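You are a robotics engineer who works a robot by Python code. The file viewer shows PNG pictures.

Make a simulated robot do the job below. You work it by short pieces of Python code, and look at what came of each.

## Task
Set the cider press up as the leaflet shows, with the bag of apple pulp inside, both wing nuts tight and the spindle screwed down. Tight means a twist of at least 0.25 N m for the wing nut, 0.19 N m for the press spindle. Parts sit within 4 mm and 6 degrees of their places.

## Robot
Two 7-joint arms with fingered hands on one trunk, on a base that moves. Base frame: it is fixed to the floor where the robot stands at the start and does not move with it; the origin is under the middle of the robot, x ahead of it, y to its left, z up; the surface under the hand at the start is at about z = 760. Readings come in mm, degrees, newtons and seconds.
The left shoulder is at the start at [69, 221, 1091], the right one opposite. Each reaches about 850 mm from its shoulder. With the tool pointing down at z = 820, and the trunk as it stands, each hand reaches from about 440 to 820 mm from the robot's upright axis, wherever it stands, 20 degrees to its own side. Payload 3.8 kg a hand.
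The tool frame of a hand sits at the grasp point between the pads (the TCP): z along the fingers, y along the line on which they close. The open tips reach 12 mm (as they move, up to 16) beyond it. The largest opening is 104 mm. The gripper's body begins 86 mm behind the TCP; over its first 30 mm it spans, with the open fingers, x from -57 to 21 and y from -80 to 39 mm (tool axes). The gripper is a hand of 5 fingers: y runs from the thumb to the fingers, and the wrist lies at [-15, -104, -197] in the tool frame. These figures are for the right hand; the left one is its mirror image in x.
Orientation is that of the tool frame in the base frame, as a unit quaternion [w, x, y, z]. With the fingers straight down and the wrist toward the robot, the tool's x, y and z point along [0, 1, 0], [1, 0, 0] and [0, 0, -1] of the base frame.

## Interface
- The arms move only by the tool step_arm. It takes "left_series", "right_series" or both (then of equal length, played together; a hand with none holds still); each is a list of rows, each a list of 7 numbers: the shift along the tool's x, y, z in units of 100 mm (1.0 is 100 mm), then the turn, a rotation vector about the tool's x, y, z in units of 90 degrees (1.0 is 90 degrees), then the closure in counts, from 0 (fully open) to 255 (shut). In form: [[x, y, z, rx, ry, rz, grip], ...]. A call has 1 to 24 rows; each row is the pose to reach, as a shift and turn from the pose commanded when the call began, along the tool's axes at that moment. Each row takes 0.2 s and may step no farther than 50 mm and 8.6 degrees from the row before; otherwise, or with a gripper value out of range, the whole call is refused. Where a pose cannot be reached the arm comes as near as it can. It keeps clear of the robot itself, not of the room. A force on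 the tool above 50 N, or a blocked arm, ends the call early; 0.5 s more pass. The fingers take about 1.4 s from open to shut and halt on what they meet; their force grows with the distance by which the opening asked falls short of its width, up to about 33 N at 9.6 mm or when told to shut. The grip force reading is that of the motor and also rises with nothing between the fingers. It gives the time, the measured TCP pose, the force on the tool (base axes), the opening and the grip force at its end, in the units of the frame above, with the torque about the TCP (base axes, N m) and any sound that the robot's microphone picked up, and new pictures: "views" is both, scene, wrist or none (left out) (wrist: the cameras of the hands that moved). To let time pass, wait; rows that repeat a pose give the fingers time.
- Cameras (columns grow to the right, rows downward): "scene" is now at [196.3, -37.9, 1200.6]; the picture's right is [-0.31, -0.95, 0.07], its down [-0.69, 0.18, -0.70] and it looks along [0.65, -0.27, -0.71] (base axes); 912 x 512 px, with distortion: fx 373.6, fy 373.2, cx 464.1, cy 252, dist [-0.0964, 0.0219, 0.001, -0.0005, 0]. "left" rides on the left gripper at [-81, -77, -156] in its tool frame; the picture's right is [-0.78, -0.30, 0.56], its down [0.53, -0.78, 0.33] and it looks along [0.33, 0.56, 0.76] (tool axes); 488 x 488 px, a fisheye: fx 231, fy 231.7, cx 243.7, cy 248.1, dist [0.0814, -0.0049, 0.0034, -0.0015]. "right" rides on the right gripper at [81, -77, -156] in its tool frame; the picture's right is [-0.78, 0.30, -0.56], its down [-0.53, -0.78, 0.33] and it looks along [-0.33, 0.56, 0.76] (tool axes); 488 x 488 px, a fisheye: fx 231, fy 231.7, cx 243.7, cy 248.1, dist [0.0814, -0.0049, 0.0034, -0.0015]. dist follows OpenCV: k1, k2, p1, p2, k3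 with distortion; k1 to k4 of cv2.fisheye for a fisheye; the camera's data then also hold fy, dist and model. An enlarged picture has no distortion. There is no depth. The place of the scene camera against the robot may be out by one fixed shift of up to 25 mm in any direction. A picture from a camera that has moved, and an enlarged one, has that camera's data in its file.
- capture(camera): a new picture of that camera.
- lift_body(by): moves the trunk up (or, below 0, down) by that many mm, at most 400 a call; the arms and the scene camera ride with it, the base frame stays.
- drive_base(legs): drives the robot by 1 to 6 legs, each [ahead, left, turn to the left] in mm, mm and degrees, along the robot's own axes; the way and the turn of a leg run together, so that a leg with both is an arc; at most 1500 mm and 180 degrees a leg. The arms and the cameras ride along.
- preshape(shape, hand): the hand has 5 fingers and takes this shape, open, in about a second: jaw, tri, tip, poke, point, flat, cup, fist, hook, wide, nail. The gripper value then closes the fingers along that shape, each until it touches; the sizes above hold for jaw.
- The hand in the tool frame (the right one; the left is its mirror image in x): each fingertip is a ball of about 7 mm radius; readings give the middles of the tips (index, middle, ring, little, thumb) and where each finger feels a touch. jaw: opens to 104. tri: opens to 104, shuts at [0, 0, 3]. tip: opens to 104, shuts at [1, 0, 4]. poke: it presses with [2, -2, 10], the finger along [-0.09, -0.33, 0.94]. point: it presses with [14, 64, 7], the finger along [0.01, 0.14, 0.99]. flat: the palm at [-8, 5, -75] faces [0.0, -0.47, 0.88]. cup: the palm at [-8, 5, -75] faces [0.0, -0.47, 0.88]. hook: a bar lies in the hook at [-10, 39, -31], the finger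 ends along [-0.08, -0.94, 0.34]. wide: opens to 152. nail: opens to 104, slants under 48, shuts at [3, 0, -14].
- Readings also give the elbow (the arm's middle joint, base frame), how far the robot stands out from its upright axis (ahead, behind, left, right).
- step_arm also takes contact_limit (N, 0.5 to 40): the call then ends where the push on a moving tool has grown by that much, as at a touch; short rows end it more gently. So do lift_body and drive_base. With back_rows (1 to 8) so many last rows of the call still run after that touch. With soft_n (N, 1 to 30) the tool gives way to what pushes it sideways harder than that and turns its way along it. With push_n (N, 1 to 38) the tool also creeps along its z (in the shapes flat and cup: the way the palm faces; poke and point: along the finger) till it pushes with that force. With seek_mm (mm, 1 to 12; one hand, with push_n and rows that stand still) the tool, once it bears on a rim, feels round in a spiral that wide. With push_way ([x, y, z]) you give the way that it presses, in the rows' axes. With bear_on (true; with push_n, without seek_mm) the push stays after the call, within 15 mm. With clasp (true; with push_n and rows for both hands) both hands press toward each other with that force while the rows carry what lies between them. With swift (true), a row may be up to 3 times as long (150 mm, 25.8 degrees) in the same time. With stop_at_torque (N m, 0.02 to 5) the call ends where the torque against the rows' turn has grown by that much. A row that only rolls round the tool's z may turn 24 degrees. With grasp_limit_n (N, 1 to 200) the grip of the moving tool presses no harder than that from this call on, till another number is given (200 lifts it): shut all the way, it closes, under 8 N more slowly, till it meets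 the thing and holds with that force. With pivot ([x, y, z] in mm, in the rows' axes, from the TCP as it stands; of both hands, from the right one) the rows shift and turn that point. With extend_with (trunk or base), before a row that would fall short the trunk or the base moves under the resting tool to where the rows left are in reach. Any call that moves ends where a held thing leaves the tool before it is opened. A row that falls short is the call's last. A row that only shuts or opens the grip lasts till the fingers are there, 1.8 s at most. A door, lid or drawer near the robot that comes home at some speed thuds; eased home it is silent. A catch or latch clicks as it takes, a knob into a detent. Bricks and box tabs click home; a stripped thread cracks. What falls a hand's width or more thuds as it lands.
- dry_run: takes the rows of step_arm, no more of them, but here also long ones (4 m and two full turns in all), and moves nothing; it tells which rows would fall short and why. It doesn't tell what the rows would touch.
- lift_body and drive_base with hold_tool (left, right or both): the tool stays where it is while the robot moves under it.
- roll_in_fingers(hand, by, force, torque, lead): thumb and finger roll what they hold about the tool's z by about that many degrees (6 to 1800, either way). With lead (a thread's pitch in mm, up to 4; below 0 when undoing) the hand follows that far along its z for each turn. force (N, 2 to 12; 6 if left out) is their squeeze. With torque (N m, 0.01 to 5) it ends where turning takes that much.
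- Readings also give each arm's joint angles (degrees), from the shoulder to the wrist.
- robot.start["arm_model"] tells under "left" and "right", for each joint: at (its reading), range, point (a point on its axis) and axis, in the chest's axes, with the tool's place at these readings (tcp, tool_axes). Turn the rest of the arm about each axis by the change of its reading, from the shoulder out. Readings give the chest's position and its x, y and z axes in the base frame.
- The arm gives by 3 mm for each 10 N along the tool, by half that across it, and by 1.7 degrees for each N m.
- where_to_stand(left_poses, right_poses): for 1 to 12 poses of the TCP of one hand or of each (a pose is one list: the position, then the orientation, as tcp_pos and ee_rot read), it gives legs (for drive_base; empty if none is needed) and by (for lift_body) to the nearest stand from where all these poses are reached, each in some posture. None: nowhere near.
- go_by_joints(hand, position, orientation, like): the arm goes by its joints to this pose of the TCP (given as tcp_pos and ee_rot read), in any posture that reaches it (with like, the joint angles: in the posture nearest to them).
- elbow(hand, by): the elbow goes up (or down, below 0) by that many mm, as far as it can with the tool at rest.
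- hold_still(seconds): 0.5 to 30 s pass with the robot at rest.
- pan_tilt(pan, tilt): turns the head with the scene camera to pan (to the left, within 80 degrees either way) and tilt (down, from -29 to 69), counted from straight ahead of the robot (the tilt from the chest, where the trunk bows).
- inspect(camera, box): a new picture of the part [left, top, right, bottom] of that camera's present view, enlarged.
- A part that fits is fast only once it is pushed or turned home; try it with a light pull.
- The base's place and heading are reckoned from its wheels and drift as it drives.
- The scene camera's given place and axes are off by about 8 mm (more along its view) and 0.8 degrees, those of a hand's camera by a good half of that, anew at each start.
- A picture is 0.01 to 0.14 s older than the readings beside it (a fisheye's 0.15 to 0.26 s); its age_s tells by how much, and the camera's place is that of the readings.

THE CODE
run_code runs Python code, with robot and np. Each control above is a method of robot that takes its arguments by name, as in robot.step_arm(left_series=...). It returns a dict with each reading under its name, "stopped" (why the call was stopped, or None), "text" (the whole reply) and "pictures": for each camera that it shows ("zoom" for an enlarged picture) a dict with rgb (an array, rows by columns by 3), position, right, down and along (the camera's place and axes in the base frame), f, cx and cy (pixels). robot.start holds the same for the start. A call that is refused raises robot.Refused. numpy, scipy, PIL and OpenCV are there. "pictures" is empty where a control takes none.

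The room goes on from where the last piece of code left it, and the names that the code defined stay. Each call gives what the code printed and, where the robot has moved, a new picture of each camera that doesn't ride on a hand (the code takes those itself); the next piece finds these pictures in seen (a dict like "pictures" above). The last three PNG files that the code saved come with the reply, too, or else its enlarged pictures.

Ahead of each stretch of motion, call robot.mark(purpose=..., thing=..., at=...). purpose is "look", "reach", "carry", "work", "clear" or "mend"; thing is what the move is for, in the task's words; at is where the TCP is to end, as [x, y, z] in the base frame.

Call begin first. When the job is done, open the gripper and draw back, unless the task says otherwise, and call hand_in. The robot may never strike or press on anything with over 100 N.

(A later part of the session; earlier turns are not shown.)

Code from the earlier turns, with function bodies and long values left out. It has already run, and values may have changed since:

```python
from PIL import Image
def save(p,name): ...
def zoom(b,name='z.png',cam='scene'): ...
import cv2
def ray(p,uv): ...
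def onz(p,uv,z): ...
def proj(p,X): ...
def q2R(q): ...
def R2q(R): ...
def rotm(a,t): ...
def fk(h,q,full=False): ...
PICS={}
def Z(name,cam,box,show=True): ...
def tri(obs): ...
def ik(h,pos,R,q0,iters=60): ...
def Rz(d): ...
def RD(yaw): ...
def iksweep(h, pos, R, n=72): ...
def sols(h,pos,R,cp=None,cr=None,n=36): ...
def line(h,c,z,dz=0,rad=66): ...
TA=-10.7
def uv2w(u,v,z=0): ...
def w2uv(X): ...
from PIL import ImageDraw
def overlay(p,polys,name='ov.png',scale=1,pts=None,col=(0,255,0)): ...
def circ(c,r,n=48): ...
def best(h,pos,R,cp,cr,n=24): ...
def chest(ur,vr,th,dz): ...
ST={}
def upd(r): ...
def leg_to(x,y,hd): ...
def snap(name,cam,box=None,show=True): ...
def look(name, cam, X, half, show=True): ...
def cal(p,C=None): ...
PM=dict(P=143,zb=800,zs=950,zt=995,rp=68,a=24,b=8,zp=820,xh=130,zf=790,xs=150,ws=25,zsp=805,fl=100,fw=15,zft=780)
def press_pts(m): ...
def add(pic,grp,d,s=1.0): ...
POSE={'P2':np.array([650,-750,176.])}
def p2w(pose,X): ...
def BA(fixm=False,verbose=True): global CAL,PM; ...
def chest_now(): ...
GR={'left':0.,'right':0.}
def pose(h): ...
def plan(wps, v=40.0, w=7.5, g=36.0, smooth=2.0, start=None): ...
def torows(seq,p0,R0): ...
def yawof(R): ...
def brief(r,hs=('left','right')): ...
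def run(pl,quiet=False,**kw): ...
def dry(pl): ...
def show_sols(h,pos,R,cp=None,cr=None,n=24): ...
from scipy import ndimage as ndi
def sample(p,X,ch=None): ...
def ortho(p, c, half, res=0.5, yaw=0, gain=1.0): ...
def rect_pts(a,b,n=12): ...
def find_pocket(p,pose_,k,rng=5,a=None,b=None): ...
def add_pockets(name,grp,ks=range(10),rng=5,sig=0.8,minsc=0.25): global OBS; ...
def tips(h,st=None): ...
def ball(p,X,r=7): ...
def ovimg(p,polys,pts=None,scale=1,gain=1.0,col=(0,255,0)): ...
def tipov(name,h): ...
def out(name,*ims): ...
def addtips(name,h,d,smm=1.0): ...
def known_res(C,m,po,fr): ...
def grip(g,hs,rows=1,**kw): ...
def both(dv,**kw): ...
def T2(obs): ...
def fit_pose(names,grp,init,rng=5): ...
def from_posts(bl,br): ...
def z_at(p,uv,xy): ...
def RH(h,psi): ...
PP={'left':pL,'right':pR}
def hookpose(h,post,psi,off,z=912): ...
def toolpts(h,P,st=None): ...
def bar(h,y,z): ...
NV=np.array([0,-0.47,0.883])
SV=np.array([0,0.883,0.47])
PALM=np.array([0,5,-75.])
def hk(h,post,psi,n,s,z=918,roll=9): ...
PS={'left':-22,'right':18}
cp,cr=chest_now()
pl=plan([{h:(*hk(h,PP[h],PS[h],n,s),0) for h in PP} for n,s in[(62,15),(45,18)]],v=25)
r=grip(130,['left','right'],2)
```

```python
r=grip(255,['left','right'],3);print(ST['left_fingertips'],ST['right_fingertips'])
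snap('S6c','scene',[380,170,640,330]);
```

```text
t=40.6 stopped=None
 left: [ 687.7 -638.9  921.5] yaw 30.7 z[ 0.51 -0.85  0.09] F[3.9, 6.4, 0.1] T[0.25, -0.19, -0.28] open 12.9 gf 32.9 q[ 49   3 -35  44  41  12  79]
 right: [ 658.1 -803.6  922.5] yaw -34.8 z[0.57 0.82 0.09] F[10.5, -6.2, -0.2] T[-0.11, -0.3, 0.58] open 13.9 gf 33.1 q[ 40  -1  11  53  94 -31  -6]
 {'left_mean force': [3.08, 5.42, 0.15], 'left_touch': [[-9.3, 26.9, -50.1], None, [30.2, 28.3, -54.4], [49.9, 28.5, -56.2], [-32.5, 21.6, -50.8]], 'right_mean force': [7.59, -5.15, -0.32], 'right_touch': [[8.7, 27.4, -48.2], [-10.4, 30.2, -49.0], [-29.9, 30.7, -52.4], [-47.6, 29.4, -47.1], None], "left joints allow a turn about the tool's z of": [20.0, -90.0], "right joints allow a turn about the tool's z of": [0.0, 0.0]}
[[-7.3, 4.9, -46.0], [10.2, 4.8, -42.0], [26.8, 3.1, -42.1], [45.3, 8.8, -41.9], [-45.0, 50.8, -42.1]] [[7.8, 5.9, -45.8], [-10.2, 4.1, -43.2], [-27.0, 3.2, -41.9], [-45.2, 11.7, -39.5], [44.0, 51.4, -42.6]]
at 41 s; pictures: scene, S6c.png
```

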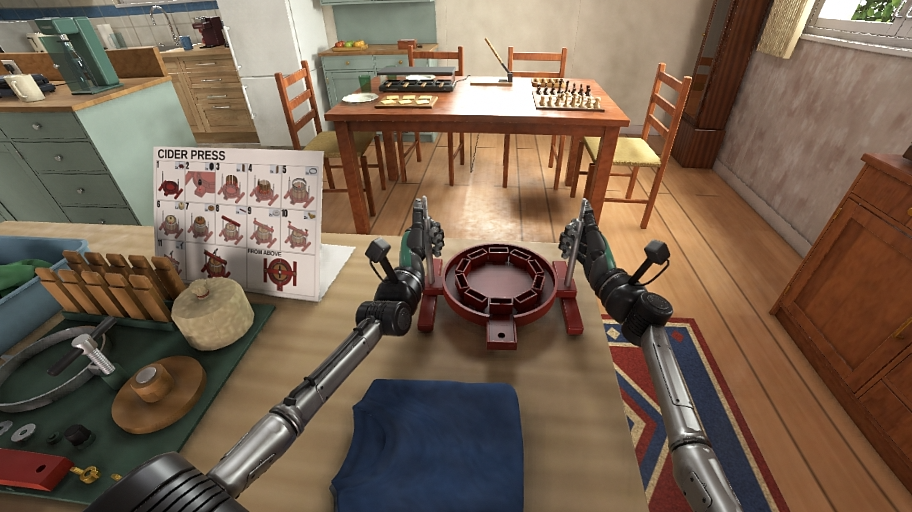

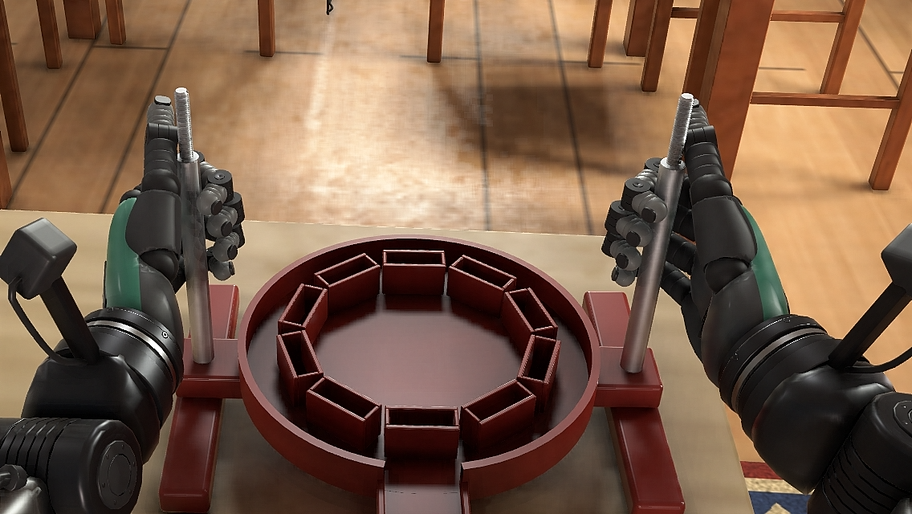

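```python
TRK=np.array([[0,27.9,1099.4,11.9],[75,0.7,1176.6,6.48],[110,-8.2,1213.5,4.53]])
def trunk(dz):
    f=[np.polyval(np.polyfit(TRK[:,0],TRK[:,i],2),dz) for i in(1,2,3)]
    return np.array([f[0],0,f[1]]),rotm([0,1,0],np.radians(f[2]))
def chest(x,y,th,dz):
    p,R=trunk(dz);return np.array([x,y,0])+Rz(th)@p,Rz(th)@R
def bestb(h,pos,R,cp,cr,f=lambda q,e:True,n=36):
    so=[(m,q,cp+cr@e) for q,e,m in sols(h,pos,R,cp,cr,n)];so=[s for s in so if f(s[1],s[2])]
    return max(so,key=lambda s:s[0]) if so else (-1,np.zeros(7),np.zeros(3))
x,y,hd=ST['robot x, y, heading']
for dz in(0,30):
    cp,cr=chest(x,y,hd,dz)
    for h in PP:
        print(dz,h,[(psi,round(bestb(h,[*PP[h][:2],930],RH(h,psi),cp,cr)[0])) for psi in(20,30,40,50)])
for ur,vr,th in[(-50,-100,-20),(-50,-50,-30),(-80,-50,-20),(-50,0,-30),(-30,-150,-20),(-50,-200,-10)]:
    cp,cr=chest(ur,vr,th,50)
    print(ur,vr,th)
    for h,u,psis in(('left',687,(-55,-45)),('right',417,(-44,-24))):
        for psi in psis:
            m,q,e=bestb(h,[u,-262,930],RH(h,psi),cp,cr,lambda q,e:e[2]>900);print('   ',h,psi,round(m),np.round(q),np.round(e))
```

```text
0 left [(20, 29), (30, 24), (40, 15), (50, -1)]
0 right [(20, 68), (30, 50), (40, 46), (50, -1)]
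30 left [(20, 28), (30, 22), (40, 7), (50, -1)]
30 right [(20, 65), (30, 47), (40, 34), (50, -1)]
-50 -100 -20
    left -55 48 [ 76.  30. -92.  50.  51.  26. 120.] [ 344.  118. 1042.]
    left -45 56 [  74.   33.  -90.   61.  -87.  -22. -104.] [ 341.  135. 1039.]
    right -44 7 [ 45.  14. -83. 103. 127. 108.  -4.] [  74. -423.  916.]
    right -24 29 [ 35.  27. -74. 115. 125.  81.  -6.] [   7. -471.  906.]
-50 -50 -30
    left -55 57 [ 63.  39. -69.  59.  44.  17. 113.] [ 361.  155. 1013.]
    left -45 62 [ 59.  40. -66.  68. 102.  17.  53.] [ 355.  164. 1003.]
    right -44 18 [ 46.  12. -82. 101. 129.  97.  -4.] [  21. -386.  918.]
    right -24 33 [ 37.  25. -73. 111. 128.  69.  -6.] [ -45. -423.  909.]
-80 -50 -20
    left -55 -1 [0. 0. 0. 0. 0. 0. 0.] [0. 0. 0.]
    left -45 35 [ 65.  14. -57.  37.  23.  14. 119.] [ 293.   96. 1002.]
    right -44 18 [ 40.  17. -72. 102. 125.  97.  -6.] [  20. -385.  907.]
    right -24 31 [ 38.  32. -70. 113. 129.  74.  -3.] [ -25. -444.  922.]
-50 0 -30
    left -55 49 [ 66.  30. -69.  51.  43.  16. 112.] [ 363.  157. 1011.]
    left -45 55 [ 68.  33. -79.  60. 109.  21.  54.] [ 367.  167. 1020.]
    right -44 27 [ 39.  18. -73. 104. 126.  88.  -6.] [ -16. -349.  905.]
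    right -24 31 [ 38.  32. -69. 113. 130.  63.  -3.] [ -64. -399.  923.]
-30 -150 -20
    left -55 53 [ 76.  41. -94.  63.  58.  26. 113.] [ 356.  126. 1052.]
    left -45 66 [ 65.  43. -78.  73.  88.  18.  73.] [ 338.  141. 1023.]
    right -44 3 [ 42.   6. -85. 100. 122. 112.  -7.] [  95. -433.  903.]
    right -24 22 [ 43.  22. -86. 114. 126.  93.  -4.] [  65. -505.  914.]
-50 -200 -10
    left -55 37 [  80.   23. -102.   39.   43.   37.  135.] [ 311.   49. 1052.]
    left -45 53 [ 75.  30. -90.  55.  60.  22. 108.] [ 299.   83. 1038.]
    right -44 -1 [0. 0. 0. 0. 0. 0. 0.] [0. 0. 0.]
    right -24 14 [ 44.  19. -85. 111. 126. 101.  -4.] [ 112. -522.  914.]
at 41 s; pictures: none, as the robot has not moved
```

```python
r=run(plan([{h:(None,None,0) for h in PP}],g=90,smooth=1),quiet=True)
PS2={'left':35,'right':38}
def jp(h,psi,back,z=925):
    R=RH(h,psi);return np.array([*PP[h][:2],z])-R@[0,0,back],R
run(plan([{h:(*hk(h,PP[h],PS[h],n,s),0) for h in PP}|{'v':20} for n,s in[(24,18),(60,16)]]+[{h:(*jp(h,PS[h],45),0) for h in PP}]),quiet=True)
r=upd(robot.lift_body(by=-60,hold_tool='both'));brief(r);print(ST['left_elbow'],ST['right_elbow'])
pl=plan([{h:(*jp(h,PS2[h],45),0) for h in PP}]);dry(pl)
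pl2=plan([{h:(*jp(h,PS2[h],45),0) for h in PP},{h:(*jp(h,PS2[h],2),0) for h in PP}]);dry(pl2);
```

```text
t=46.5 stopped=None
 left: [ 653.5 -549.3  928.6] yaw 31.0 z[ 0.52 -0.86 -0.  ] F[0.4, -0.8, 0.0] T[0.01, -0.01, -0.02] open 39.8 gf 0.0 q[ 35  12 -16  84  32 -15  76]
 right: [ 622.1 -892.2  924.6] yaw -35.3 z[ 0.58  0.82 -0.  ] F[-0.2, -0.9, -0.1] T[0.01, -0.01, 0.01] open 39.6 gf 0.1 q[ 34  18   3  78  84 -31  25]
[154.7, -340.2, 860.5] [101.4, -926.7, 868.0]
10 rows; every row is in reach
left fingertips at the last pose, as now bent (base frame): [[619.0, -551.0, 931.0], [624.0, -547.0, 913.0], [619.0, -553.0, 895.0], [603.0, -562.0, 876.0], [593.0, -535.0, 972.0]]
right fingertips at the last pose, as now bent (base frame): [[662.0, -923.0, 932.0], [667.0, -918.0, 914.0], [661.0, -920.0, 896.0], [647.0, -933.0, 877.0], [670.0, -951.0, 973.0]]
11 rows; left hand would fall short: row 10, 11 (row 10: joint 7 at its end (1 is at the shoulder); short by 12.0 mm and 1.0 degrees; another posture of the arm reaches the last pose; with extend_with the robot looks for a place from which the rows are in reach)
left fingertips at the last pose, as now bent (base frame): [[662.0, -553.0, 931.0], [667.0, -549.0, 913.0], [662.0, -554.0, 895.0], [646.0, -564.0, 876.0], [636.0, -537.0, 972.0]]
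right fingertips at the last pose, as now bent (base frame): [[673.0, -881.0, 932.0], [678.0, -876.0, 914.0], [672.0, -879.0, 896.0], [658.0, -892.0, 877.0], [681.0, -909.0, 973.0]]
at 46 s; pictures: scene
```

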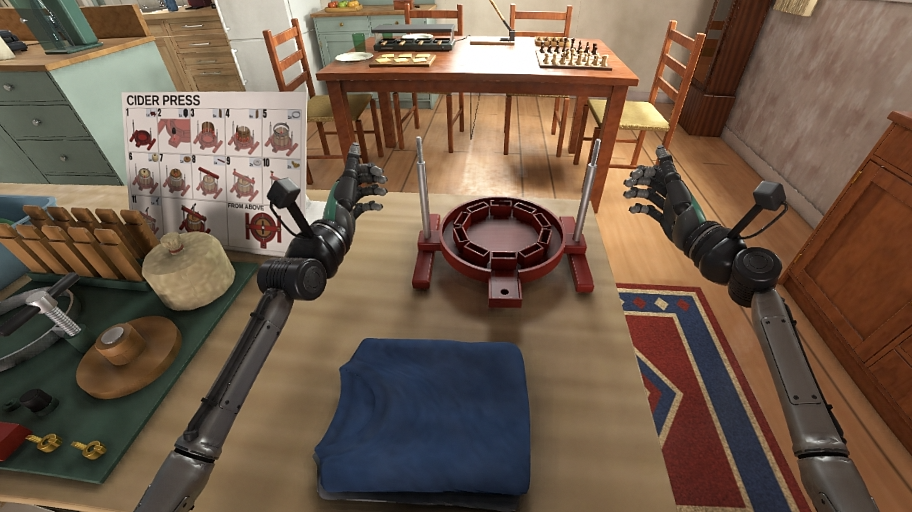

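```python
x,y,hd=ST['robot x, y, heading'];cp,cr=chest_now()
FIN=(-30,-20,-32)
def rel2now(uv,ang):  # table-frame point and heading at the final stand -> same relation to the robot as it stands now
    d=Rz(-FIN[2])@np.array([uv[0]-FIN[0],uv[1]-FIN[1],0]);return np.array([x,y,0])+Rz(hd)@d,ang-FIN[2]+hd
cE,aE=rel2now((540,-285),90);c0=np.r_[POSE['P4'][:2],0];a0=POSE['P4'][2]%360;print(c0,a0,cE,aE)
def carry(psl,psr,swl,swr,z=975,n=6):
    W=[]
    for s in np.linspace(0,1,n+1):
        c=c0+(cE-c0)*s;a=a0+(aE-a0)*s;w={}
        for h,sg,ps,sw in(('left',-1,psl,swl),('right',1,psr,swr)):
            R=RH(h,ps+a-a0+sw*s);w[h]=(c+Rz(a)@[0,sg*135,0]+[0,0,z]-R@[0,0,2],R,None)
        W.append(w)
    return W
for psl in(24,28,31):
    PS2={'left':psl,'right':38}
    pl2=plan([{h:(*jp(h,PS2[h],45),0) for h in PP},{h:(*jp(h,PS2[h],2),0) for h in PP}]+carry(psl,38,5,5));r=robot.dry_run(**{h+'_series':torows(pl2[h][:24],*pose(h)) for h in PP});print(psl,len(pl2['left']),r['text'].split('left fingertips')[0])
show_sols('left',*jp('left',28,2),n=12);
```

```text
[ 662.17 -720.59    0.  ] 173.38725909260398 [ 555.19 -563.28    0.  ] 118.0
24 19 every row is in reach

28 19 every row is in reach

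31 20 every row is in reach

   [ 48 -13 -29  57 101  63  -6] elbow [ 192. -474.  906.] 10
   [ 58  -1 -53  57 126  75  -1] elbow [ 229. -429.  930.] 22
   [  72    5  -80   57  -29  -84 -171] elbow [ 263. -406.  977.] 1
   [ 72   5 -80  57 151  84   9] elbow [ 263. -406.  977.] 13
   [  87    4 -107   57   -3  -88 -158] elbow [ 286. -412. 1035.] 14
   [ 100   -4 -133   57   23  -85 -145] elbow [ 290. -443. 1089.] 14
   [ 100   -4 -133   57 -157   85   35] elbow [ 290. -443. 1089.] 7
at 46 s; pictures: scene
```

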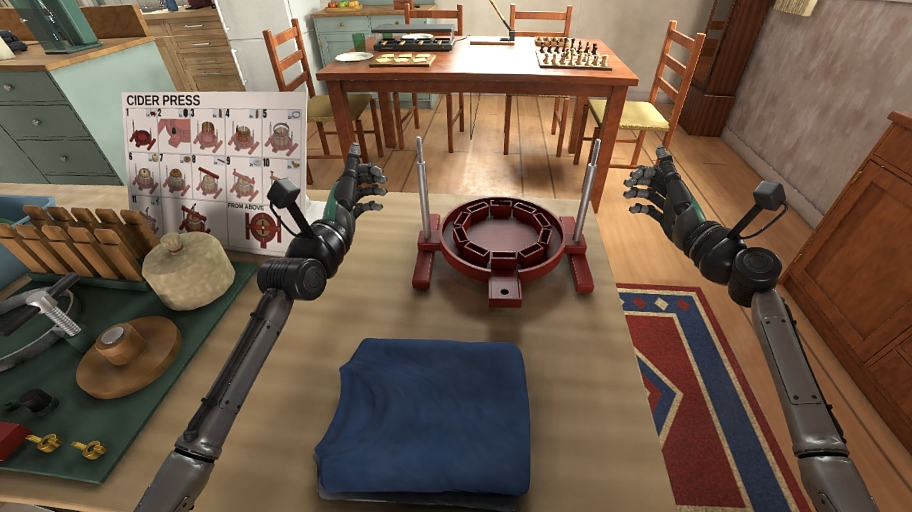

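```python
PS2={'left':30,'right':38}
r=run(plan([{h:(*jp(h,PS2[h],45),0) for h in PP}]));print(ST['left_elbow'],ST['right_elbow'])
for h in PP:
    r=upd(robot.preshape(shape='jaw',hand=h));GR[h]=0
snap('S7','scene',[410,185,610,305],False)
c=cal(PICS['S7']);fit_pose(['S7'],'P7',POSE['P4'])
d=press_pts(PM)
snap('L10','left',[190,200,380,390],False);snap('R10','right',[110,200,300,390],False)
def postov(n,s):
    p=cal(PICS[n]);P=[p2w(POSE['P7'],d[k+s]) for k in('base','sh','top')]
    return ovimg(p,[circ(P[0],7),circ(P[1],7),circ(P[2],4)])
out('a',postov('L10','L'),postov('R10','R'))
```

```text
t=50.2 stopped=None
 left: [ 632.8 -580.   924.9] yaw 82.9 z[ 0.99 -0.12 -0.  ] F[0.4, 0.1, -0.4] T[-0.01, -0.01, 0.03] open 39.8 gf 0.0 q[ 47  -2 -46  71 -64 -78 171]
 right: [ 635.  -898.3  923.7] yaw -14.6 z[0.25 0.97 0.  ] F[1.1, -0.1, 0.0] T[-0.03, 0.01, 0.01] open 39.6 gf 0.1 q[ 55  20   4  44 101 -59   1]
 {"left joints allow a turn about the tool's z of": [170.0, -20.0], "right joints allow a turn about the tool's z of": [70.0, -20.0]}
[189.5, -426.8, 888.7] [177.2, -938.4, 933.7]
P7 [ 662.64 -720.73 -186.7 ] 8 rms 0.28
at 53 s; pictures: scene, a.png
```

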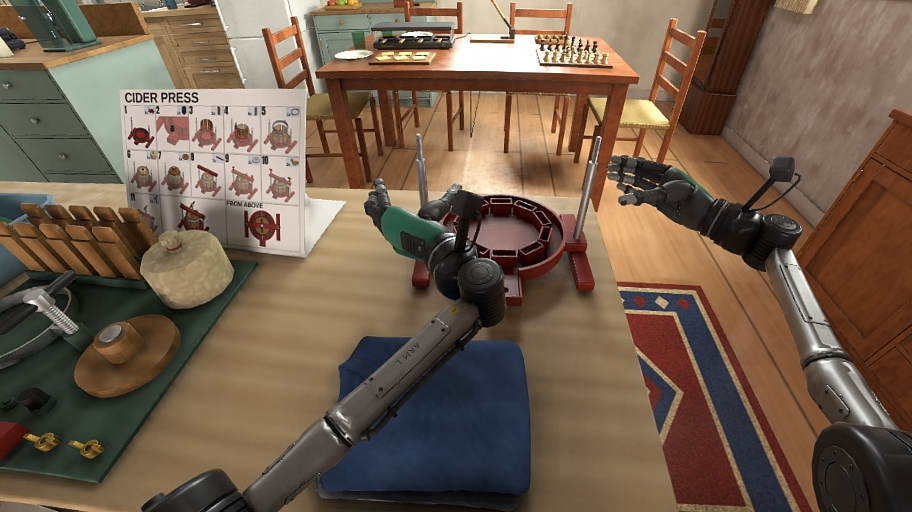

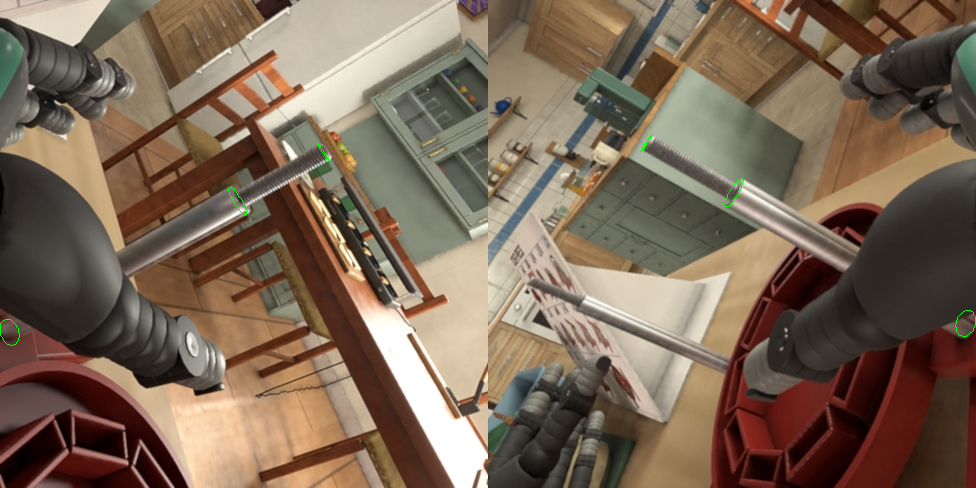

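```python
PP={'left':p2w(POSE['P7'],d['shL']),'right':p2w(POSE['P7'],d['shR'])}
robot.mark(purpose='reach',thing='cider press base',at=[float(a) for a in jp('right',38,2)[0]])
r=run(plan([{h:(*jp(h,PS2[h],2),150) for h in PP}],v=15))
for h in PP:
    p,R=pose(h);print(h,R.T@(np.r_[PP[h][:2],p[2]]-p),ST[h+'_fingertips'])
```

```text
t=54.9 stopped=None
 left: [ 669.  -586.5  923.5] yaw 83.1 z[ 0.99 -0.12  0.  ] F[-0.8, -0.5, 0.4] T[0.02, -0.01, 0.02] open 50.4 gf 0.1 q[ 46 -19 -19  57 -90 -60 173]
 right: [ 645.1 -857.3  925.2] yaw -15.0 z[0.26 0.97 0.  ] F[-0.6, 0.1, 0.2] T[0.03, 0.02, 0.0] open 48.0 gf 2.0 q[ 53  17   2  49  98 -54   4]
 {'left hand out of reach, approached as far as the arm can': 'row 6 (row 6: joint 7 at its end (1 is at the shoulder); short by 6.0 mm and 0.0 degrees)', "left joints allow a turn about the tool's z of": [360.0, 0.0], "right joints allow a turn about the tool's z of": [70.0, -20.0]}
left [0.03 1.09 9.35] [[-5.8, 32.9, 4.0], [11.0, 33.0, 3.8], [26.6, 32.0, -0.3], [42.4, 33.2, -12.4], [0.1, -31.3, 3.3]]
right [-0.01  1.09  2.75] [[6.0, 30.6, 3.8], [-11.2, 30.2, 4.5], [-27.1, 31.5, 0.1], [-43.1, 33.8, -11.6], [0.4, -31.2, 3.9]]
at 55 s; pictures: scene
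```

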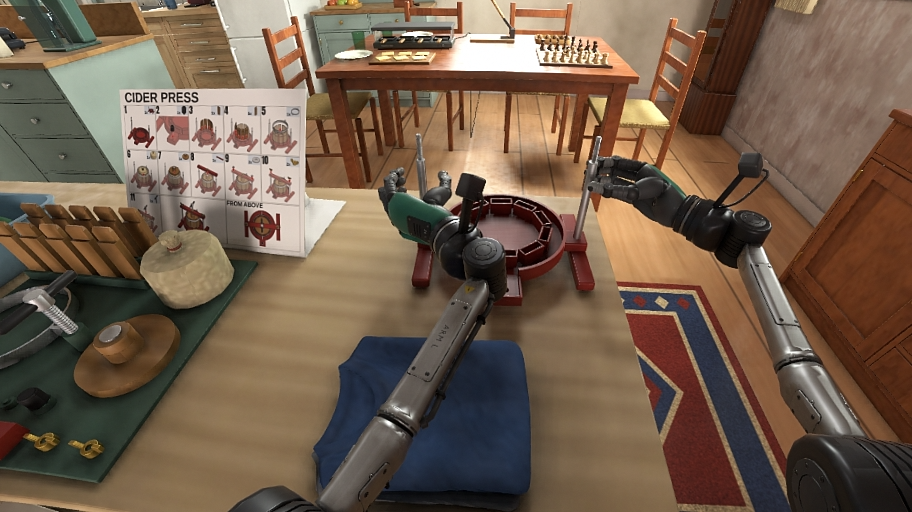

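```python
for psl in(26,24,22,20):
    r=robot.dry_run(left_series=torows(plan([{'left':(*jp('left',psl,2),150)}],v=5,w=3)['left'],*pose('left')));print(psl,r['text'])
    show_sols('left',*jp('left',psl,2),n=24) if psl==22 else None
```

```text
26 every row is in reach
left fingertips at the last pose, as now bent (base frame): [[687.0, -555.0, 931.0], [687.0, -554.0, 914.0], [683.0, -554.0, 898.0], [671.0, -551.0, 883.0], [674.0, -617.0, 925.0]]
24 every row is in reach
left fingertips at the last pose, as now bent (base frame): [[688.0, -555.0, 931.0], [688.0, -554.0, 914.0], [684.0, -554.0, 898.0], [672.0, -550.0, 883.0], [673.0, -617.0, 925.0]]
22 every row is in reach
left fingertips at the last pose, as now bent (base frame): [[689.0, -555.0, 931.0], [689.0, -554.0, 914.0], [685.0, -554.0, 898.0], [674.0, -550.0, 883.0], [671.0, -617.0, 925.0]]
   [ 42 -16 -18  65 -86 -50 168] elbow [ 167. -485.  885.] 4
   [ 42 -16 -18  65  94  50 -12] elbow [ 167. -485.  885.] 7
   [ 46  -8 -30  65 -74 -57 169] elbow [ 186. -453.  887.] 3
   [ 46  -8 -30  65 106  57 -11] elbow [ 186. -453.  887.] 15
   [ 51  -1 -42  65 118  64  -7] elbow [ 206. -425.  898.] 22
   [ 57   4 -54  65 129  70  -3] elbow [ 228. -401.  917.] 27
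   [ 64   8 -67  65 140  76   3] elbow [ 248. -385.  943.] 24
   [  72   11  -81   65  -28  -80 -171] elbow [ 266. -376.  974.] 1
   [ 72  11 -81  65 152  80   9] elbow [ 266. -376.  974.] 12
   [  81   11  -95   65  -16  -83 -164] elbow [ 281. -376. 1007.] 8
   [ 81  11 -95  65 164  83  16] elbow [ 281. -376. 1007.] 0
   [  89    9 -109   65   -4  -84 -156] elbow [ 291. -385. 1041.] 16
   [  97    5 -122   65    8  -84 -149] elbow [ 296. -401. 1074.] 23
   [ 104    0 -135   65   20  -82 -141] elbow [ 296. -424. 1102.] 12
   [ 104    0 -135   65 -160   82   39] elbow [ 296. -424. 1102.] 4
20 every row is in reach
left fingertips at the last pose, as now bent (base frame): [[690.0, -556.0, 931.0], [690.0, -555.0, 914.0], [686.0, -554.0, 898.0], [675.0, -550.0, 883.0], [670.0, -617.0, 925.0]]
at 55 s; pictures: scene
```

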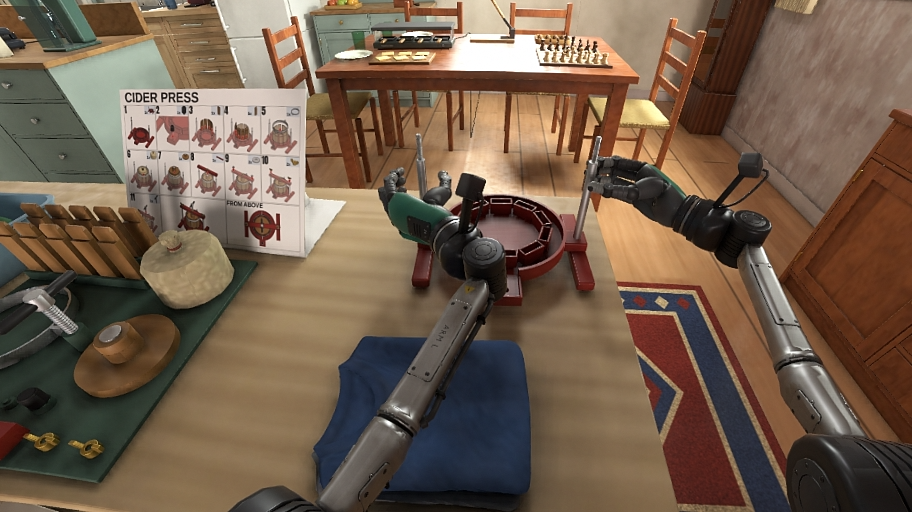

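```python
PS2['left']=22
r=run(plan([{'left':(*jp('left',22,2),150)}],v=8,w=4))
for h in PP:
    p,R=pose(h);print(h,R.T@(np.r_[PP[h][:2],p[2]]-p))
c0=np.r_[POSE['P7'][:2],0];a0=POSE['P7'][2]%360
dry(plan(carry(22,38,10,5,z=990),v=20));
```

```text
t=56.4 stopped=None
 left: [ 675.4 -584.7  924.5] yaw 75.0 z[ 0.97 -0.26 -0.  ] F[0.3, 0.4, -1.0] T[0.04, 0.01, 0.0] open 42.4 gf 0.1 q[ 44 -11 -26  65 -77 -55 168]
 {"left joints allow a turn about the tool's z of": [250.0, -30.0]}
left [-0.   -0.99  3.39]
right [-0.    1.37  3.24]
21 rows; every row is in reach
left fingertips at the last pose, as now bent (base frame): [[701.0, -488.0, 996.0], [701.0, -488.0, 979.0], [700.0, -484.0, 963.0], [696.0, -473.0, 948.0], [651.0, -516.0, 990.0]]
right fingertips at the last pose, as now bent (base frame): [[451.0, -654.0, 996.0], [451.0, -654.0, 979.0], [447.0, -657.0, 963.0], [437.0, -663.0, 947.0], [424.0, -599.0, 990.0]]
at 56 s; pictures: scene
```

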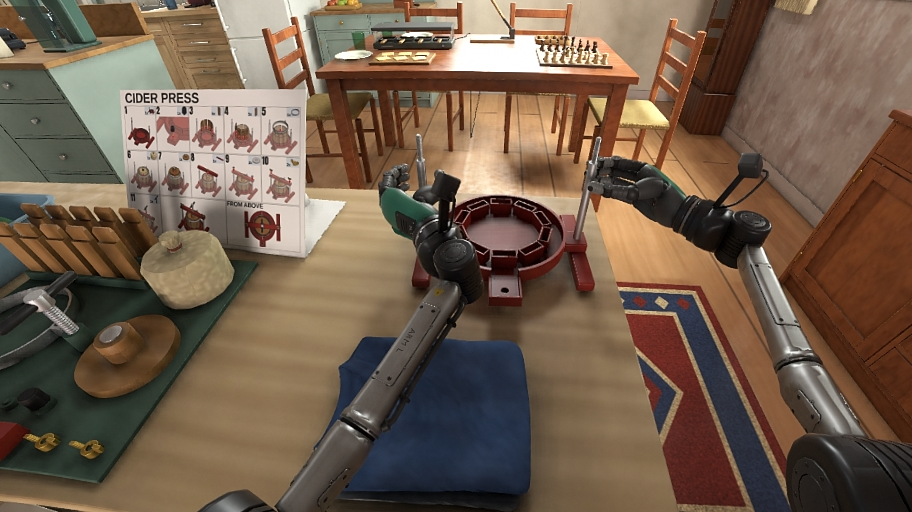

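```python
r=upd(robot.step_arm(left_series=[[0,0,0.012,0,0,0,170],[0,0,0.012,0,0,0,255],[0,0,0.012,0,0,0,255]],right_series=[[0,0.005,0.012,0,0,0,170],[0,0.005,0.012,0,0,0,255],[0,0.005,0.012,0,0,0,255]],views='none'));GR.update(left=255,right=255);brief(r)
print(ST['left_fingertips'],ST['right_fingertips'])
snap('L11','left',[200,190,350,340],False);snap('R11','right',[140,190,290,340],False)
out('a',PICS['L11']['rgb'],PICS['R11']['rgb'])
```

```text
t=59.0 stopped=None
 left: [ 681.4 -588.7  924.2] yaw 74.9 z[ 0.97 -0.26 -0.01] F[9.7, -2.0, 1.1] T[0.37, 0.08, -0.01] open 5.1 gf 32.8 q[ 46 -10 -27  63 -76 -56 169]
 right: [ 643.7 -858.2  926.8] yaw -15.1 z[0.26 0.97 0.  ] F[-2.4, 0.0, 1.4] T[-0.06, -0.12, 0.03] open 9.1 gf 33.4 q[ 53  16   2  50  99 -54   4]
 {'left_mean force': [8.47, -1.59, 0.61], 'left_touch': [[-6.1, 5.2, -0.2], [9.1, 5.6, 1.6], [27.1, 6.2, -1.7], [45.6, 6.9, -6.0], [0.2, -6.1, -1.2]], 'right_mean force': [-2.55, 0.76, 1.28], 'right_touch': [[4.0, 9.9, 4.6], [-11.2, 10.2, 3.8], [-26.5, 8.4, 1.4], None, [0.3, -3.9, 3.7]], "left joints allow a turn about the tool's z of": [250.0, -40.0], "right joints allow a turn about the tool's z of": [70.0, -20.0]}
[[-6.3, 9.1, 4.4], [9.9, 9.3, 3.9], [27.4, 10.9, 0.5], [43.9, 7.1, -12.2], [-0.1, -10.4, 2.2]] [[4.0, 13.7, 3.6], [-10.9, 13.5, 2.9], [-27.2, 13.9, -0.6], [-42.1, 10.5, -12.2], [-0.2, -8.6, 3.0]]
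at 59 s; pictures: scene, a.png
```

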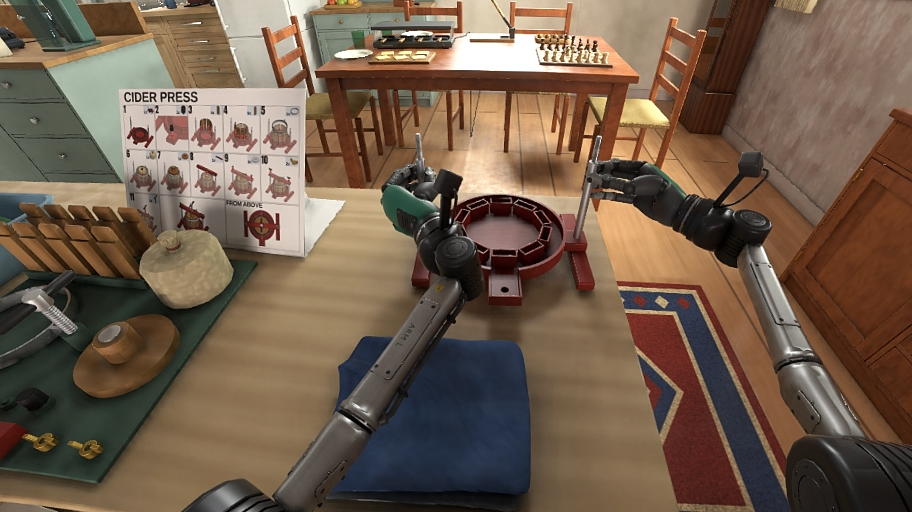

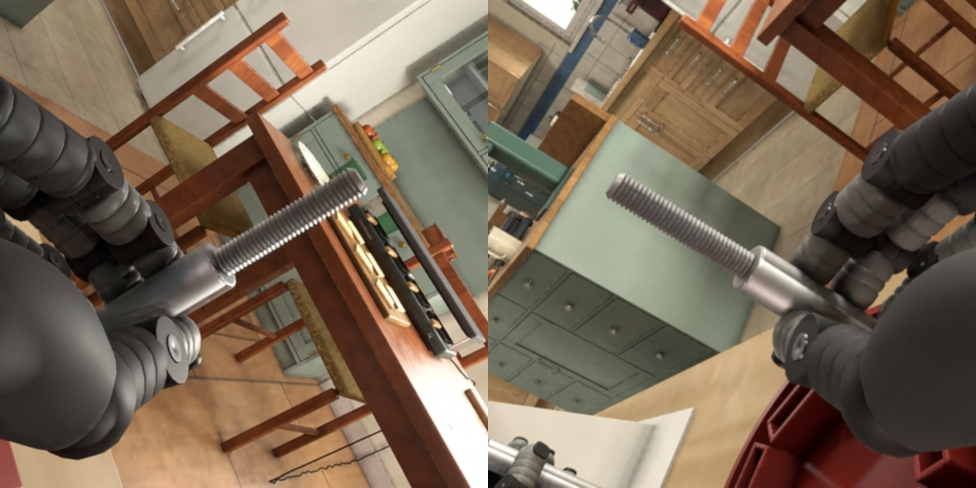

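```python
robot.mark(purpose='carry',thing='cider press base',at=[644,-858,990])
def hp(tag):
    snap('L'+tag,'left',[200,190,350,340],False);snap('R'+tag,'right',[140,190,290,340],False);return np.hstack([PICS['L'+tag]['rgb'],PICS['R'+tag]['rgb']])
r=run(plan([both(np.array([0,0,20.]),v=6)]));print(ST['left_fingertips'],ST['right_fingertips'])
Image.fromarray(hp('12')).save('a.png')
r=upd(robot.hold_still(seconds=1.0));brief(r)
Image.fromarray(hp('13')).save('b.png')
```

```text
t=60.9 stopped=stopped in row 6 (right hand): the held thing left the tool; the commanded pose is now the measured one
 left: [ 682.1 -586.   937.1] yaw 74.9 z[ 0.97 -0.26 -0.02] F[5.3, -1.9, -2.5] T[0.16, -0.07, -0.02] open 2.3 gf 33.4 q[ 50  -4 -37  65 -65 -62 168]
 right: [ 646.6 -861.8  943.9] yaw -15.8 z[ 0.27  0.96 -0.01] F[0.1, -2.0, 0.7] T[-0.05, 0.0, -0.01] open 4.5 gf 4.8 q[ 53  18   2  53  97 -53   8]
 {'left_touch': [[-7.9, 8.8, -12.1], None, [28.4, 5.5, -7.7], [44.3, 7.6, -12.7], [2.5, -3.1, -8.3]], 'right_touch': [[3.7, 6.6, 7.3], [-12.7, 10.3, 9.5], [-30.8, 6.2, 8.1], None, [0.9, 2.9, 6.0]], "left joints allow a turn about the tool's z of": [360.0, -90.0], "right joints allow a turn about the tool's z of": [70.0, -30.0], 'stopped in row 6 (right hand)': 'the held thing left the tool; the commanded pose is now the measured one'}
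[[-4.9, 2.9, 2.1], [9.9, 2.8, 2.3], [26.9, 6.8, -1.4], [43.5, 12.1, -11.6], [2.5, -3.9, -0.2]] [[5.9, 10.9, 4.0], [-10.9, 12.9, 3.8], [-26.7, 7.8, 0.0], [-42.5, 9.3, -12.1], [0.0, -1.4, 2.5]]
t=61.9 stopped=None
 left: [ 682.1 -586.1  937.6] yaw 74.9 z[ 0.97 -0.26 -0.02] F[5.2, 0.2, -1.5] T[0.19, -0.09, -0.04] open 1.5 gf 33.3 q[ 50  -4 -37  65 -65 -62 168]
 right: [ 646.9 -862.   943.5] yaw -15.8 z[ 0.27  0.96 -0.01] F[1.6, -2.5, 1.3] T[-0.05, -0.07, -0.09] open 5.1 gf 4.9 q[ 53  18   2  52  97 -54   8]
 {'left_mean force': [5.43, -0.89, -1.32], 'left_touch': [[-6.7, 9.0, -12.2], None, [28.1, 6.1, -8.4], [43.7, 7.8, -11.9], [2.5, -3.5, -6.7]], 'right_mean force': [0.95, -2.58, 0.62], 'right_touch': [None, [-16.1, 9.5, 11.3], [-31.3, 5.6, 7.5], None, None]}
at 62 s; pictures: scene, a.png, b.png
```

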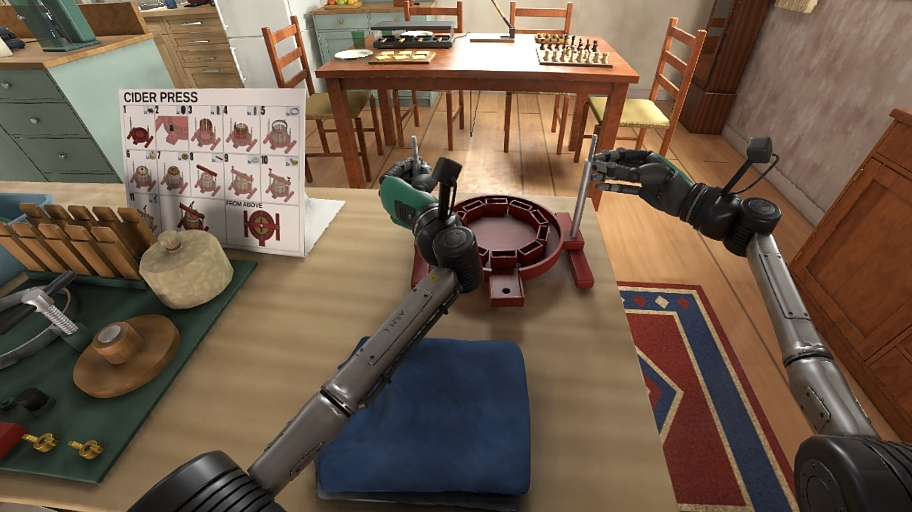

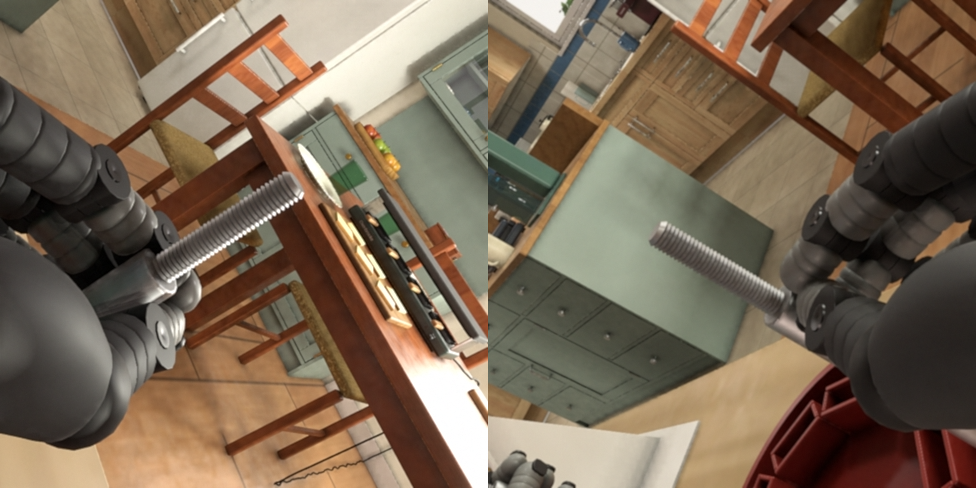

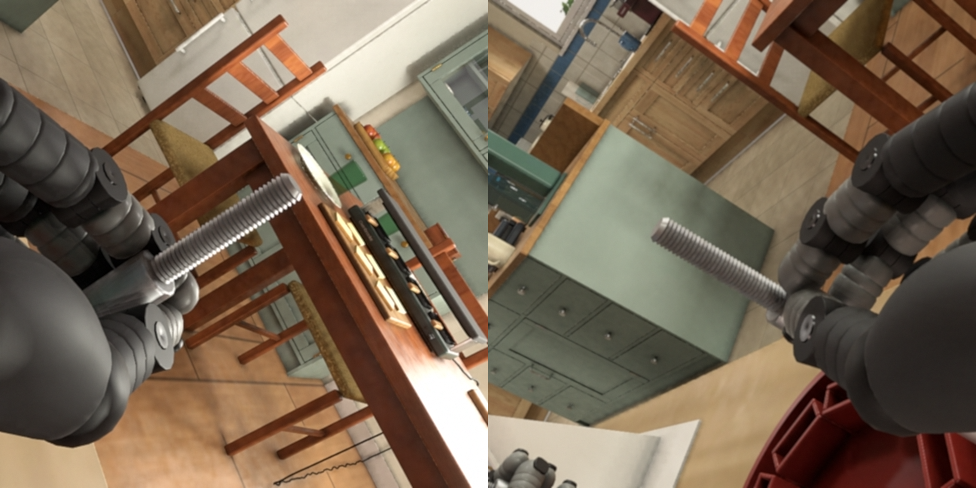

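```python
def grid_ortho(p,c_uv,half,z,res=1.0,gain=1.4,step=50):
    im=ortho(p,uv2w(c_uv[0],c_uv[1],z),half,res,yaw=TA,gain=gain);im=Image.fromarray(im);d=ImageDraw.Draw(im);n=im.width
    for u in range(int(np.ceil((c_uv[0]-half)/step))*step,int(c_uv[0]+half),step):
        r=(n-1)/2-(u-c_uv[0])/res;d.line([0,r,n,r],fill=(0,160,255));d.text((2,r-11),str(u),fill=(255,255,0))
    for v in range(int(np.ceil((c_uv[1]-half)/step))*step,int(c_uv[1]+half),step):
        r=(n-1)/2-(v-c_uv[1])/res;d.line([r,0,r,n],fill=(0,160,255));d.text((r+2,2),str(v),fill=(255,255,0))
    return np.array(im)
snap('S8','scene',[120,170,400,400],False)
out('a',grid_ortho(cal(PICS['S4c']),(480,-500),200,795,0.7),grid_ortho(cal(PICS['L8c']),(560,-500),200,790,0.7))
out('b',grid_ortho(cal(PICS['S8']),(620,-200),200,763,0.7),grid_ortho(cal(PICS['L3']),(680,-250),280,763,1.0))
```

```text
at 62 s; pictures: a.png, b.png
```

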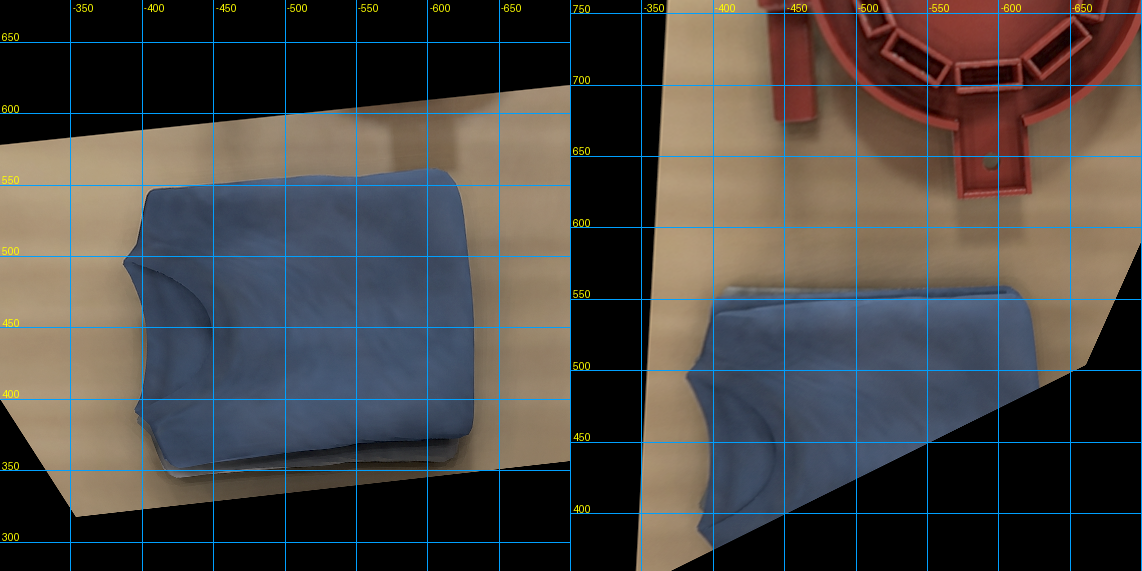

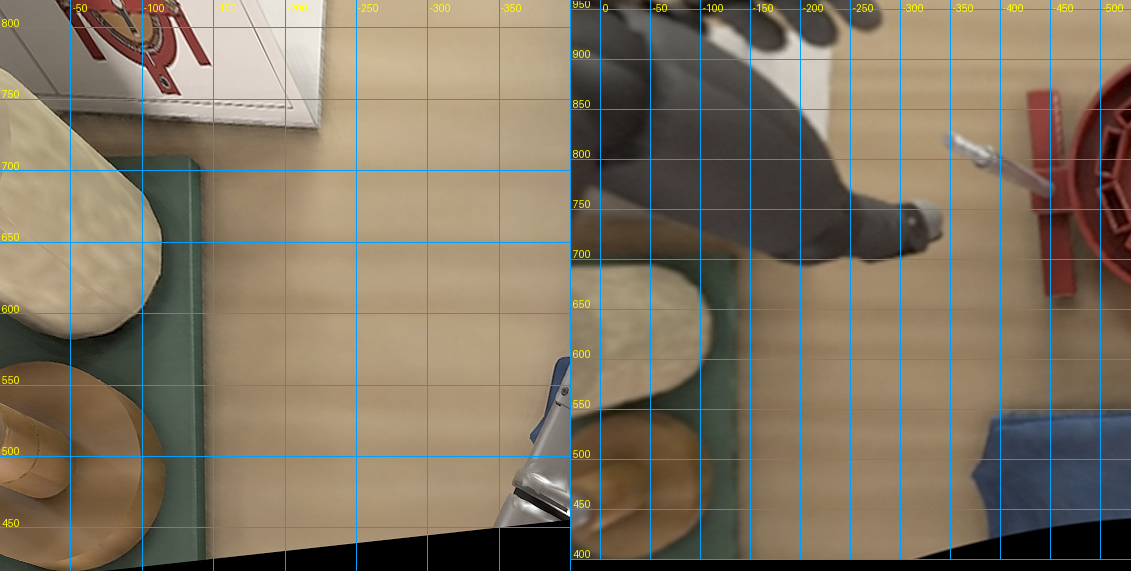

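```python
import heapq
U0,V0=250,-950;GU,GV=800,1100
def dmap(polys,circs=()):
    m=np.ones((GU,GV),np.uint8)
    for P in polys: cv2.fillPoly(m,[np.round(np.array([[v-V0,u-U0] for u,v in P])).astype(np.int32)],0)
    for u,v,r in circs: cv2.circle(m,(v-V0,u-U0),r,0,-1)
    return ndi.distance_transform_edt(m).astype(np.float32)
cloth=[(552,-402),(561,-610),(500,-628),(355,-632),(345,-415),(390,-390),(497,-383)];leaf=[(730,-223),(755,140),(930,140),(930,-232)];mat=[(710,-142),(710,140),(325,140),(325,-146)]
edges=[[(250,-950),(300,-950),(300,149),(250,149)],[(250,-950),(1049,-950),(1049,-815),(250,-815)],[(960,-950),(1049,-950),(1049,149),(960,149)]]
Dlow=dmap([cloth,leaf,mat]+edges);Dhi=dmap([cloth,leaf],[(640,-52,61),(485,-55,61)])
def seg(a,b,n): return np.linspace(a,b,n)
FP_low=np.concatenate([np.r_[seg((-99,s*121),(99,s*121),21),seg((-99,s*149),(99,s*149),21),[(99,s*135),(-99,s*135),(22,s*157),(-22,s*157)]] for s in(1,-1)])
FP_hi=np.r_[circ([0,0,0],108,48)[:,:2],seg((108,25),(157,25),6),seg((108,-25),(157,-25),6),seg((157,-25),(157,25),6)]
def clear_at(u,v,a):  # a = spout direction in the table frame
    R=Rz(a)[:2,:2];o=1e9
    for F,D in((FP_low,Dlow),(FP_hi,Dhi)):
        P=F@R.T;o=np.minimum(o,D[np.clip(np.round(np.asarray(u)[...,None]+P[:,0]-U0).astype(int),0,GU-1),np.clip(np.round(np.asarray(v)[...,None]+P[:,1]-V0).astype(int),0,GV-1)].min(-1))
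    return o
us=np.arange(480,841,5);vs=np.arange(-650,-229,5);As=np.arange(0,360,3)
UU,VV=np.meshgrid(us,vs,indexing='ij');CL=np.stack([clear_at(UU,VV,a) for a in As],-1)
st=w2uv([*POSE['P7'][:2],0]);sa=(POSE['P7'][2]-TA)%360;print(st,sa)
i0=(np.abs(us-st[0]).argmin(),np.abs(vs-st[1]).argmin(),int(round(sa/3)))
for th in(20,15,12,10,8,5,3):
    lab,_=ndi.label(CL>=th);ok=lab==lab[i0];I=np.argwhere(ok)
    s=''
    for nm,sel in(('ccw',As[I[:,2]]>200),('cw',As[I[:,2]]<165)):
        J=I[sel];J=J[J[:,0]==J[:,0].min()];j=J[len(J)//2];s+=f' {nm}: {us[j[0]]},{vs[j[1]]},{As[j[2]]}'
    print(th,s)
```

```text
[ 784.94 -585.17    0.  ] 183.99560506400024
20  ccw: 680,-345,240 cw: 665,-340,27
15  ccw: 665,-330,243 cw: 655,-335,27
12  ccw: 650,-315,249 cw: 640,-320,12
10  ccw: 630,-300,255 cw: 640,-320,12
8  ccw: 630,-305,255 cw: 635,-320,15
5  ccw: 620,-305,258 cw: 630,-320,15
3  ccw: 615,-300,258 cw: 625,-320,21
at 62 s; pictures: none, as the robot has not moved
```

```python
PC=np.array([635,-305]);SA=255
def slotpose(c,sa,k,z):
    a=sa+36*k;return np.r_[np.array(c)+75.7*np.array([np.cos(np.radians(a)),np.sin(np.radians(a))]),z],RD(a-180)
def evalstand(h,ur,vr,th,dz,ks):
    cp,cr=chest(ur,vr,th,dz)
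    pl=[min(best(h,*slotpose(PC,SA,k,z),cp,cr,18) for z in(910,965)) for k in ks]
    pk=[min(best(h,[u,v,z],RD(0),cp,cr,18) for z in(876,)) for u in(630,686) for v in(266,210,154,98,42)]
    return np.round(pl).astype(int),np.round(pk).astype(int)
print('left, slots 3..7')
for ur,vr,th in[(50,-250,-30),(50,-300,-45),(50,-220,-45),(60,-320,-60),(60,-250,-60)]:
    for dz in(0,75): print(ur,vr,th,dz,*evalstand('left',ur,vr,th,dz,[3,4,5,6,7]))
print('right, slots 8,9,0,1,2 | 3,4')
for ur,vr,th in[(50,-60,20),(50,-100,30),(50,-150,45),(50,-80,45),(60,-150,60)]:
    for dz in(0,75): print(ur,vr,th,dz,*evalstand('right',ur,vr,th,dz,[8,9,0,1,2,3,4]))
```

```text
left, slots 3..7
50 -250 -30 0 [-1 18 39 25  9] [38 43 34 26 19 41 45 40 33 31]
50 -250 -30 75 [-1 19 44 31 14] [40 39 36 31 26 48 43 44 43 38]
50 -300 -45 0 [ 6 22 35 18 -1] [30 34 33 35 25 35 38 37 40 36]
50 -300 -45 75 [ 7 24 44 22  2] [44 42 45 38 29 42 41 42 40 40]
50 -220 -45 0 [ 3 25 43 17  1] [37 32 31 22 15 41 36 41 32 26]
50 -220 -45 75 [-1 24 46 22  6] [44 43 34 26 19 42 41 39 36 30]
60 -320 -60 0 [13 19 17 17 -1] [32 20 26 27 33 -1 22 30 32 35]
60 -320 -60 75 [20 28 25 17 -1] [38 33 38 34 34 23 28 43 40 44]
60 -250 -60 0 [13 22 21 12 -1] [22 27 29 30 21 22 32 34 33 31]
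60 -250 -60 75 [19 31 25 14 -1] [36 35 35 32 23 41 39 41 41 33]
right, slots 8,9,0,1,2 | 3,4
50 -60 20 0 [ 6 25 39 19 -1 -1 10] [10 25 35 38 32 -1 20 33 38 35]
50 -60 20 75 [11 29 48 20 -1 -1 11] [-1 19 33 36 37 -1  6 28 41 44]
50 -100 30 0 [-1 18 33 25  5  0 14] [18 32 35 33 28 -1 30 37 32 34]
50 -100 30 75 [ 4 21 38 31  5 -1 17] [-1 27 37 34 35 -1 19 37 41 42]
50 -150 45 0 [-1 11 15 24 13  9 21] [34 34 28 25 27 30 32 31 32 34]
50 -150 45 75 [-1 12 23 34 19 12 21] [24 34 32 33 34 -1 38 40 40 39]
50 -80 45 0 [-1 21 18 21  7  9 25] [33 26 26 28 21 31 31 33 33 26]
50 -80 45 75 [ 1 21 27 28 14 13 25] [33 32 33 35 30 41 39 40 37 34]
60 -150 60 0 [-1 14 15 11 13 14 27] [25 25 26 22 17 32 32 27 25 27]
60 -150 60 75 [-1 12 24 17 22 21 29] [33 32 32 28 25 40 39 33 30 32]
at 62 s; pictures: none, as the robot has not moved
```

```python
robot.mark(purpose='mend',thing='cider press base',at=[622,-892,900])
run(plan([{h:(None,None,120) for h in PP}],g=70,smooth=1),quiet=True)
PS={'left':-22,'right':18}
r=run(plan([{h:(*jp(h,PS2[h],45,935),120) for h in PP}|{'v':25},{h:(*jp(h,PS[h],50,905),60) for h in PP}]));print(ST['left_elbow'],ST['right_elbow'])
for h in PP:
    r=upd(robot.preshape(shape='hook',hand=h));GR[h]=0
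snap('S9','scene',[400,180,610,310])
c=cal(PICS['S9']);fit_pose(['S9'],'P9',POSE['P7']+[3,3,0.5],rng=7);print(w2uv([*POSE['P9'][:2],0]))
```

```text
t=67.7 stopped=None
 left: [ 651.2 -543.   906.8] yaw 31.0 z[ 0.52 -0.86  0.02] F[0.3, -0.9, 0.8] T[0.0, -0.02, 0.0] open 78.7 gf 0.1 q[ 40  26 -33  82 -25  -9 151]
 right: [ 617.7 -896.8  903.7] yaw -34.8 z[ 0.57  0.82 -0.  ] F[0.7, -1.0, -0.2] T[-0.02, 0.01, 0.0] open 81.0 gf 0.1 q[ 33  17   5  76  87 -32  19]
 {"left joints allow a turn about the tool's z of": [80.0, -140.0], "right joints allow a turn about the tool's z of": [0.0, 0.0]}
[167.1, -281.1, 885.1] [101.2, -920.2, 863.5]
P9 [ 660.82 -715.8  -183.53] 10 rms 0.34
[ 782.23 -580.67    0.  ]
at 71 s; pictures: scene, S9.png
```

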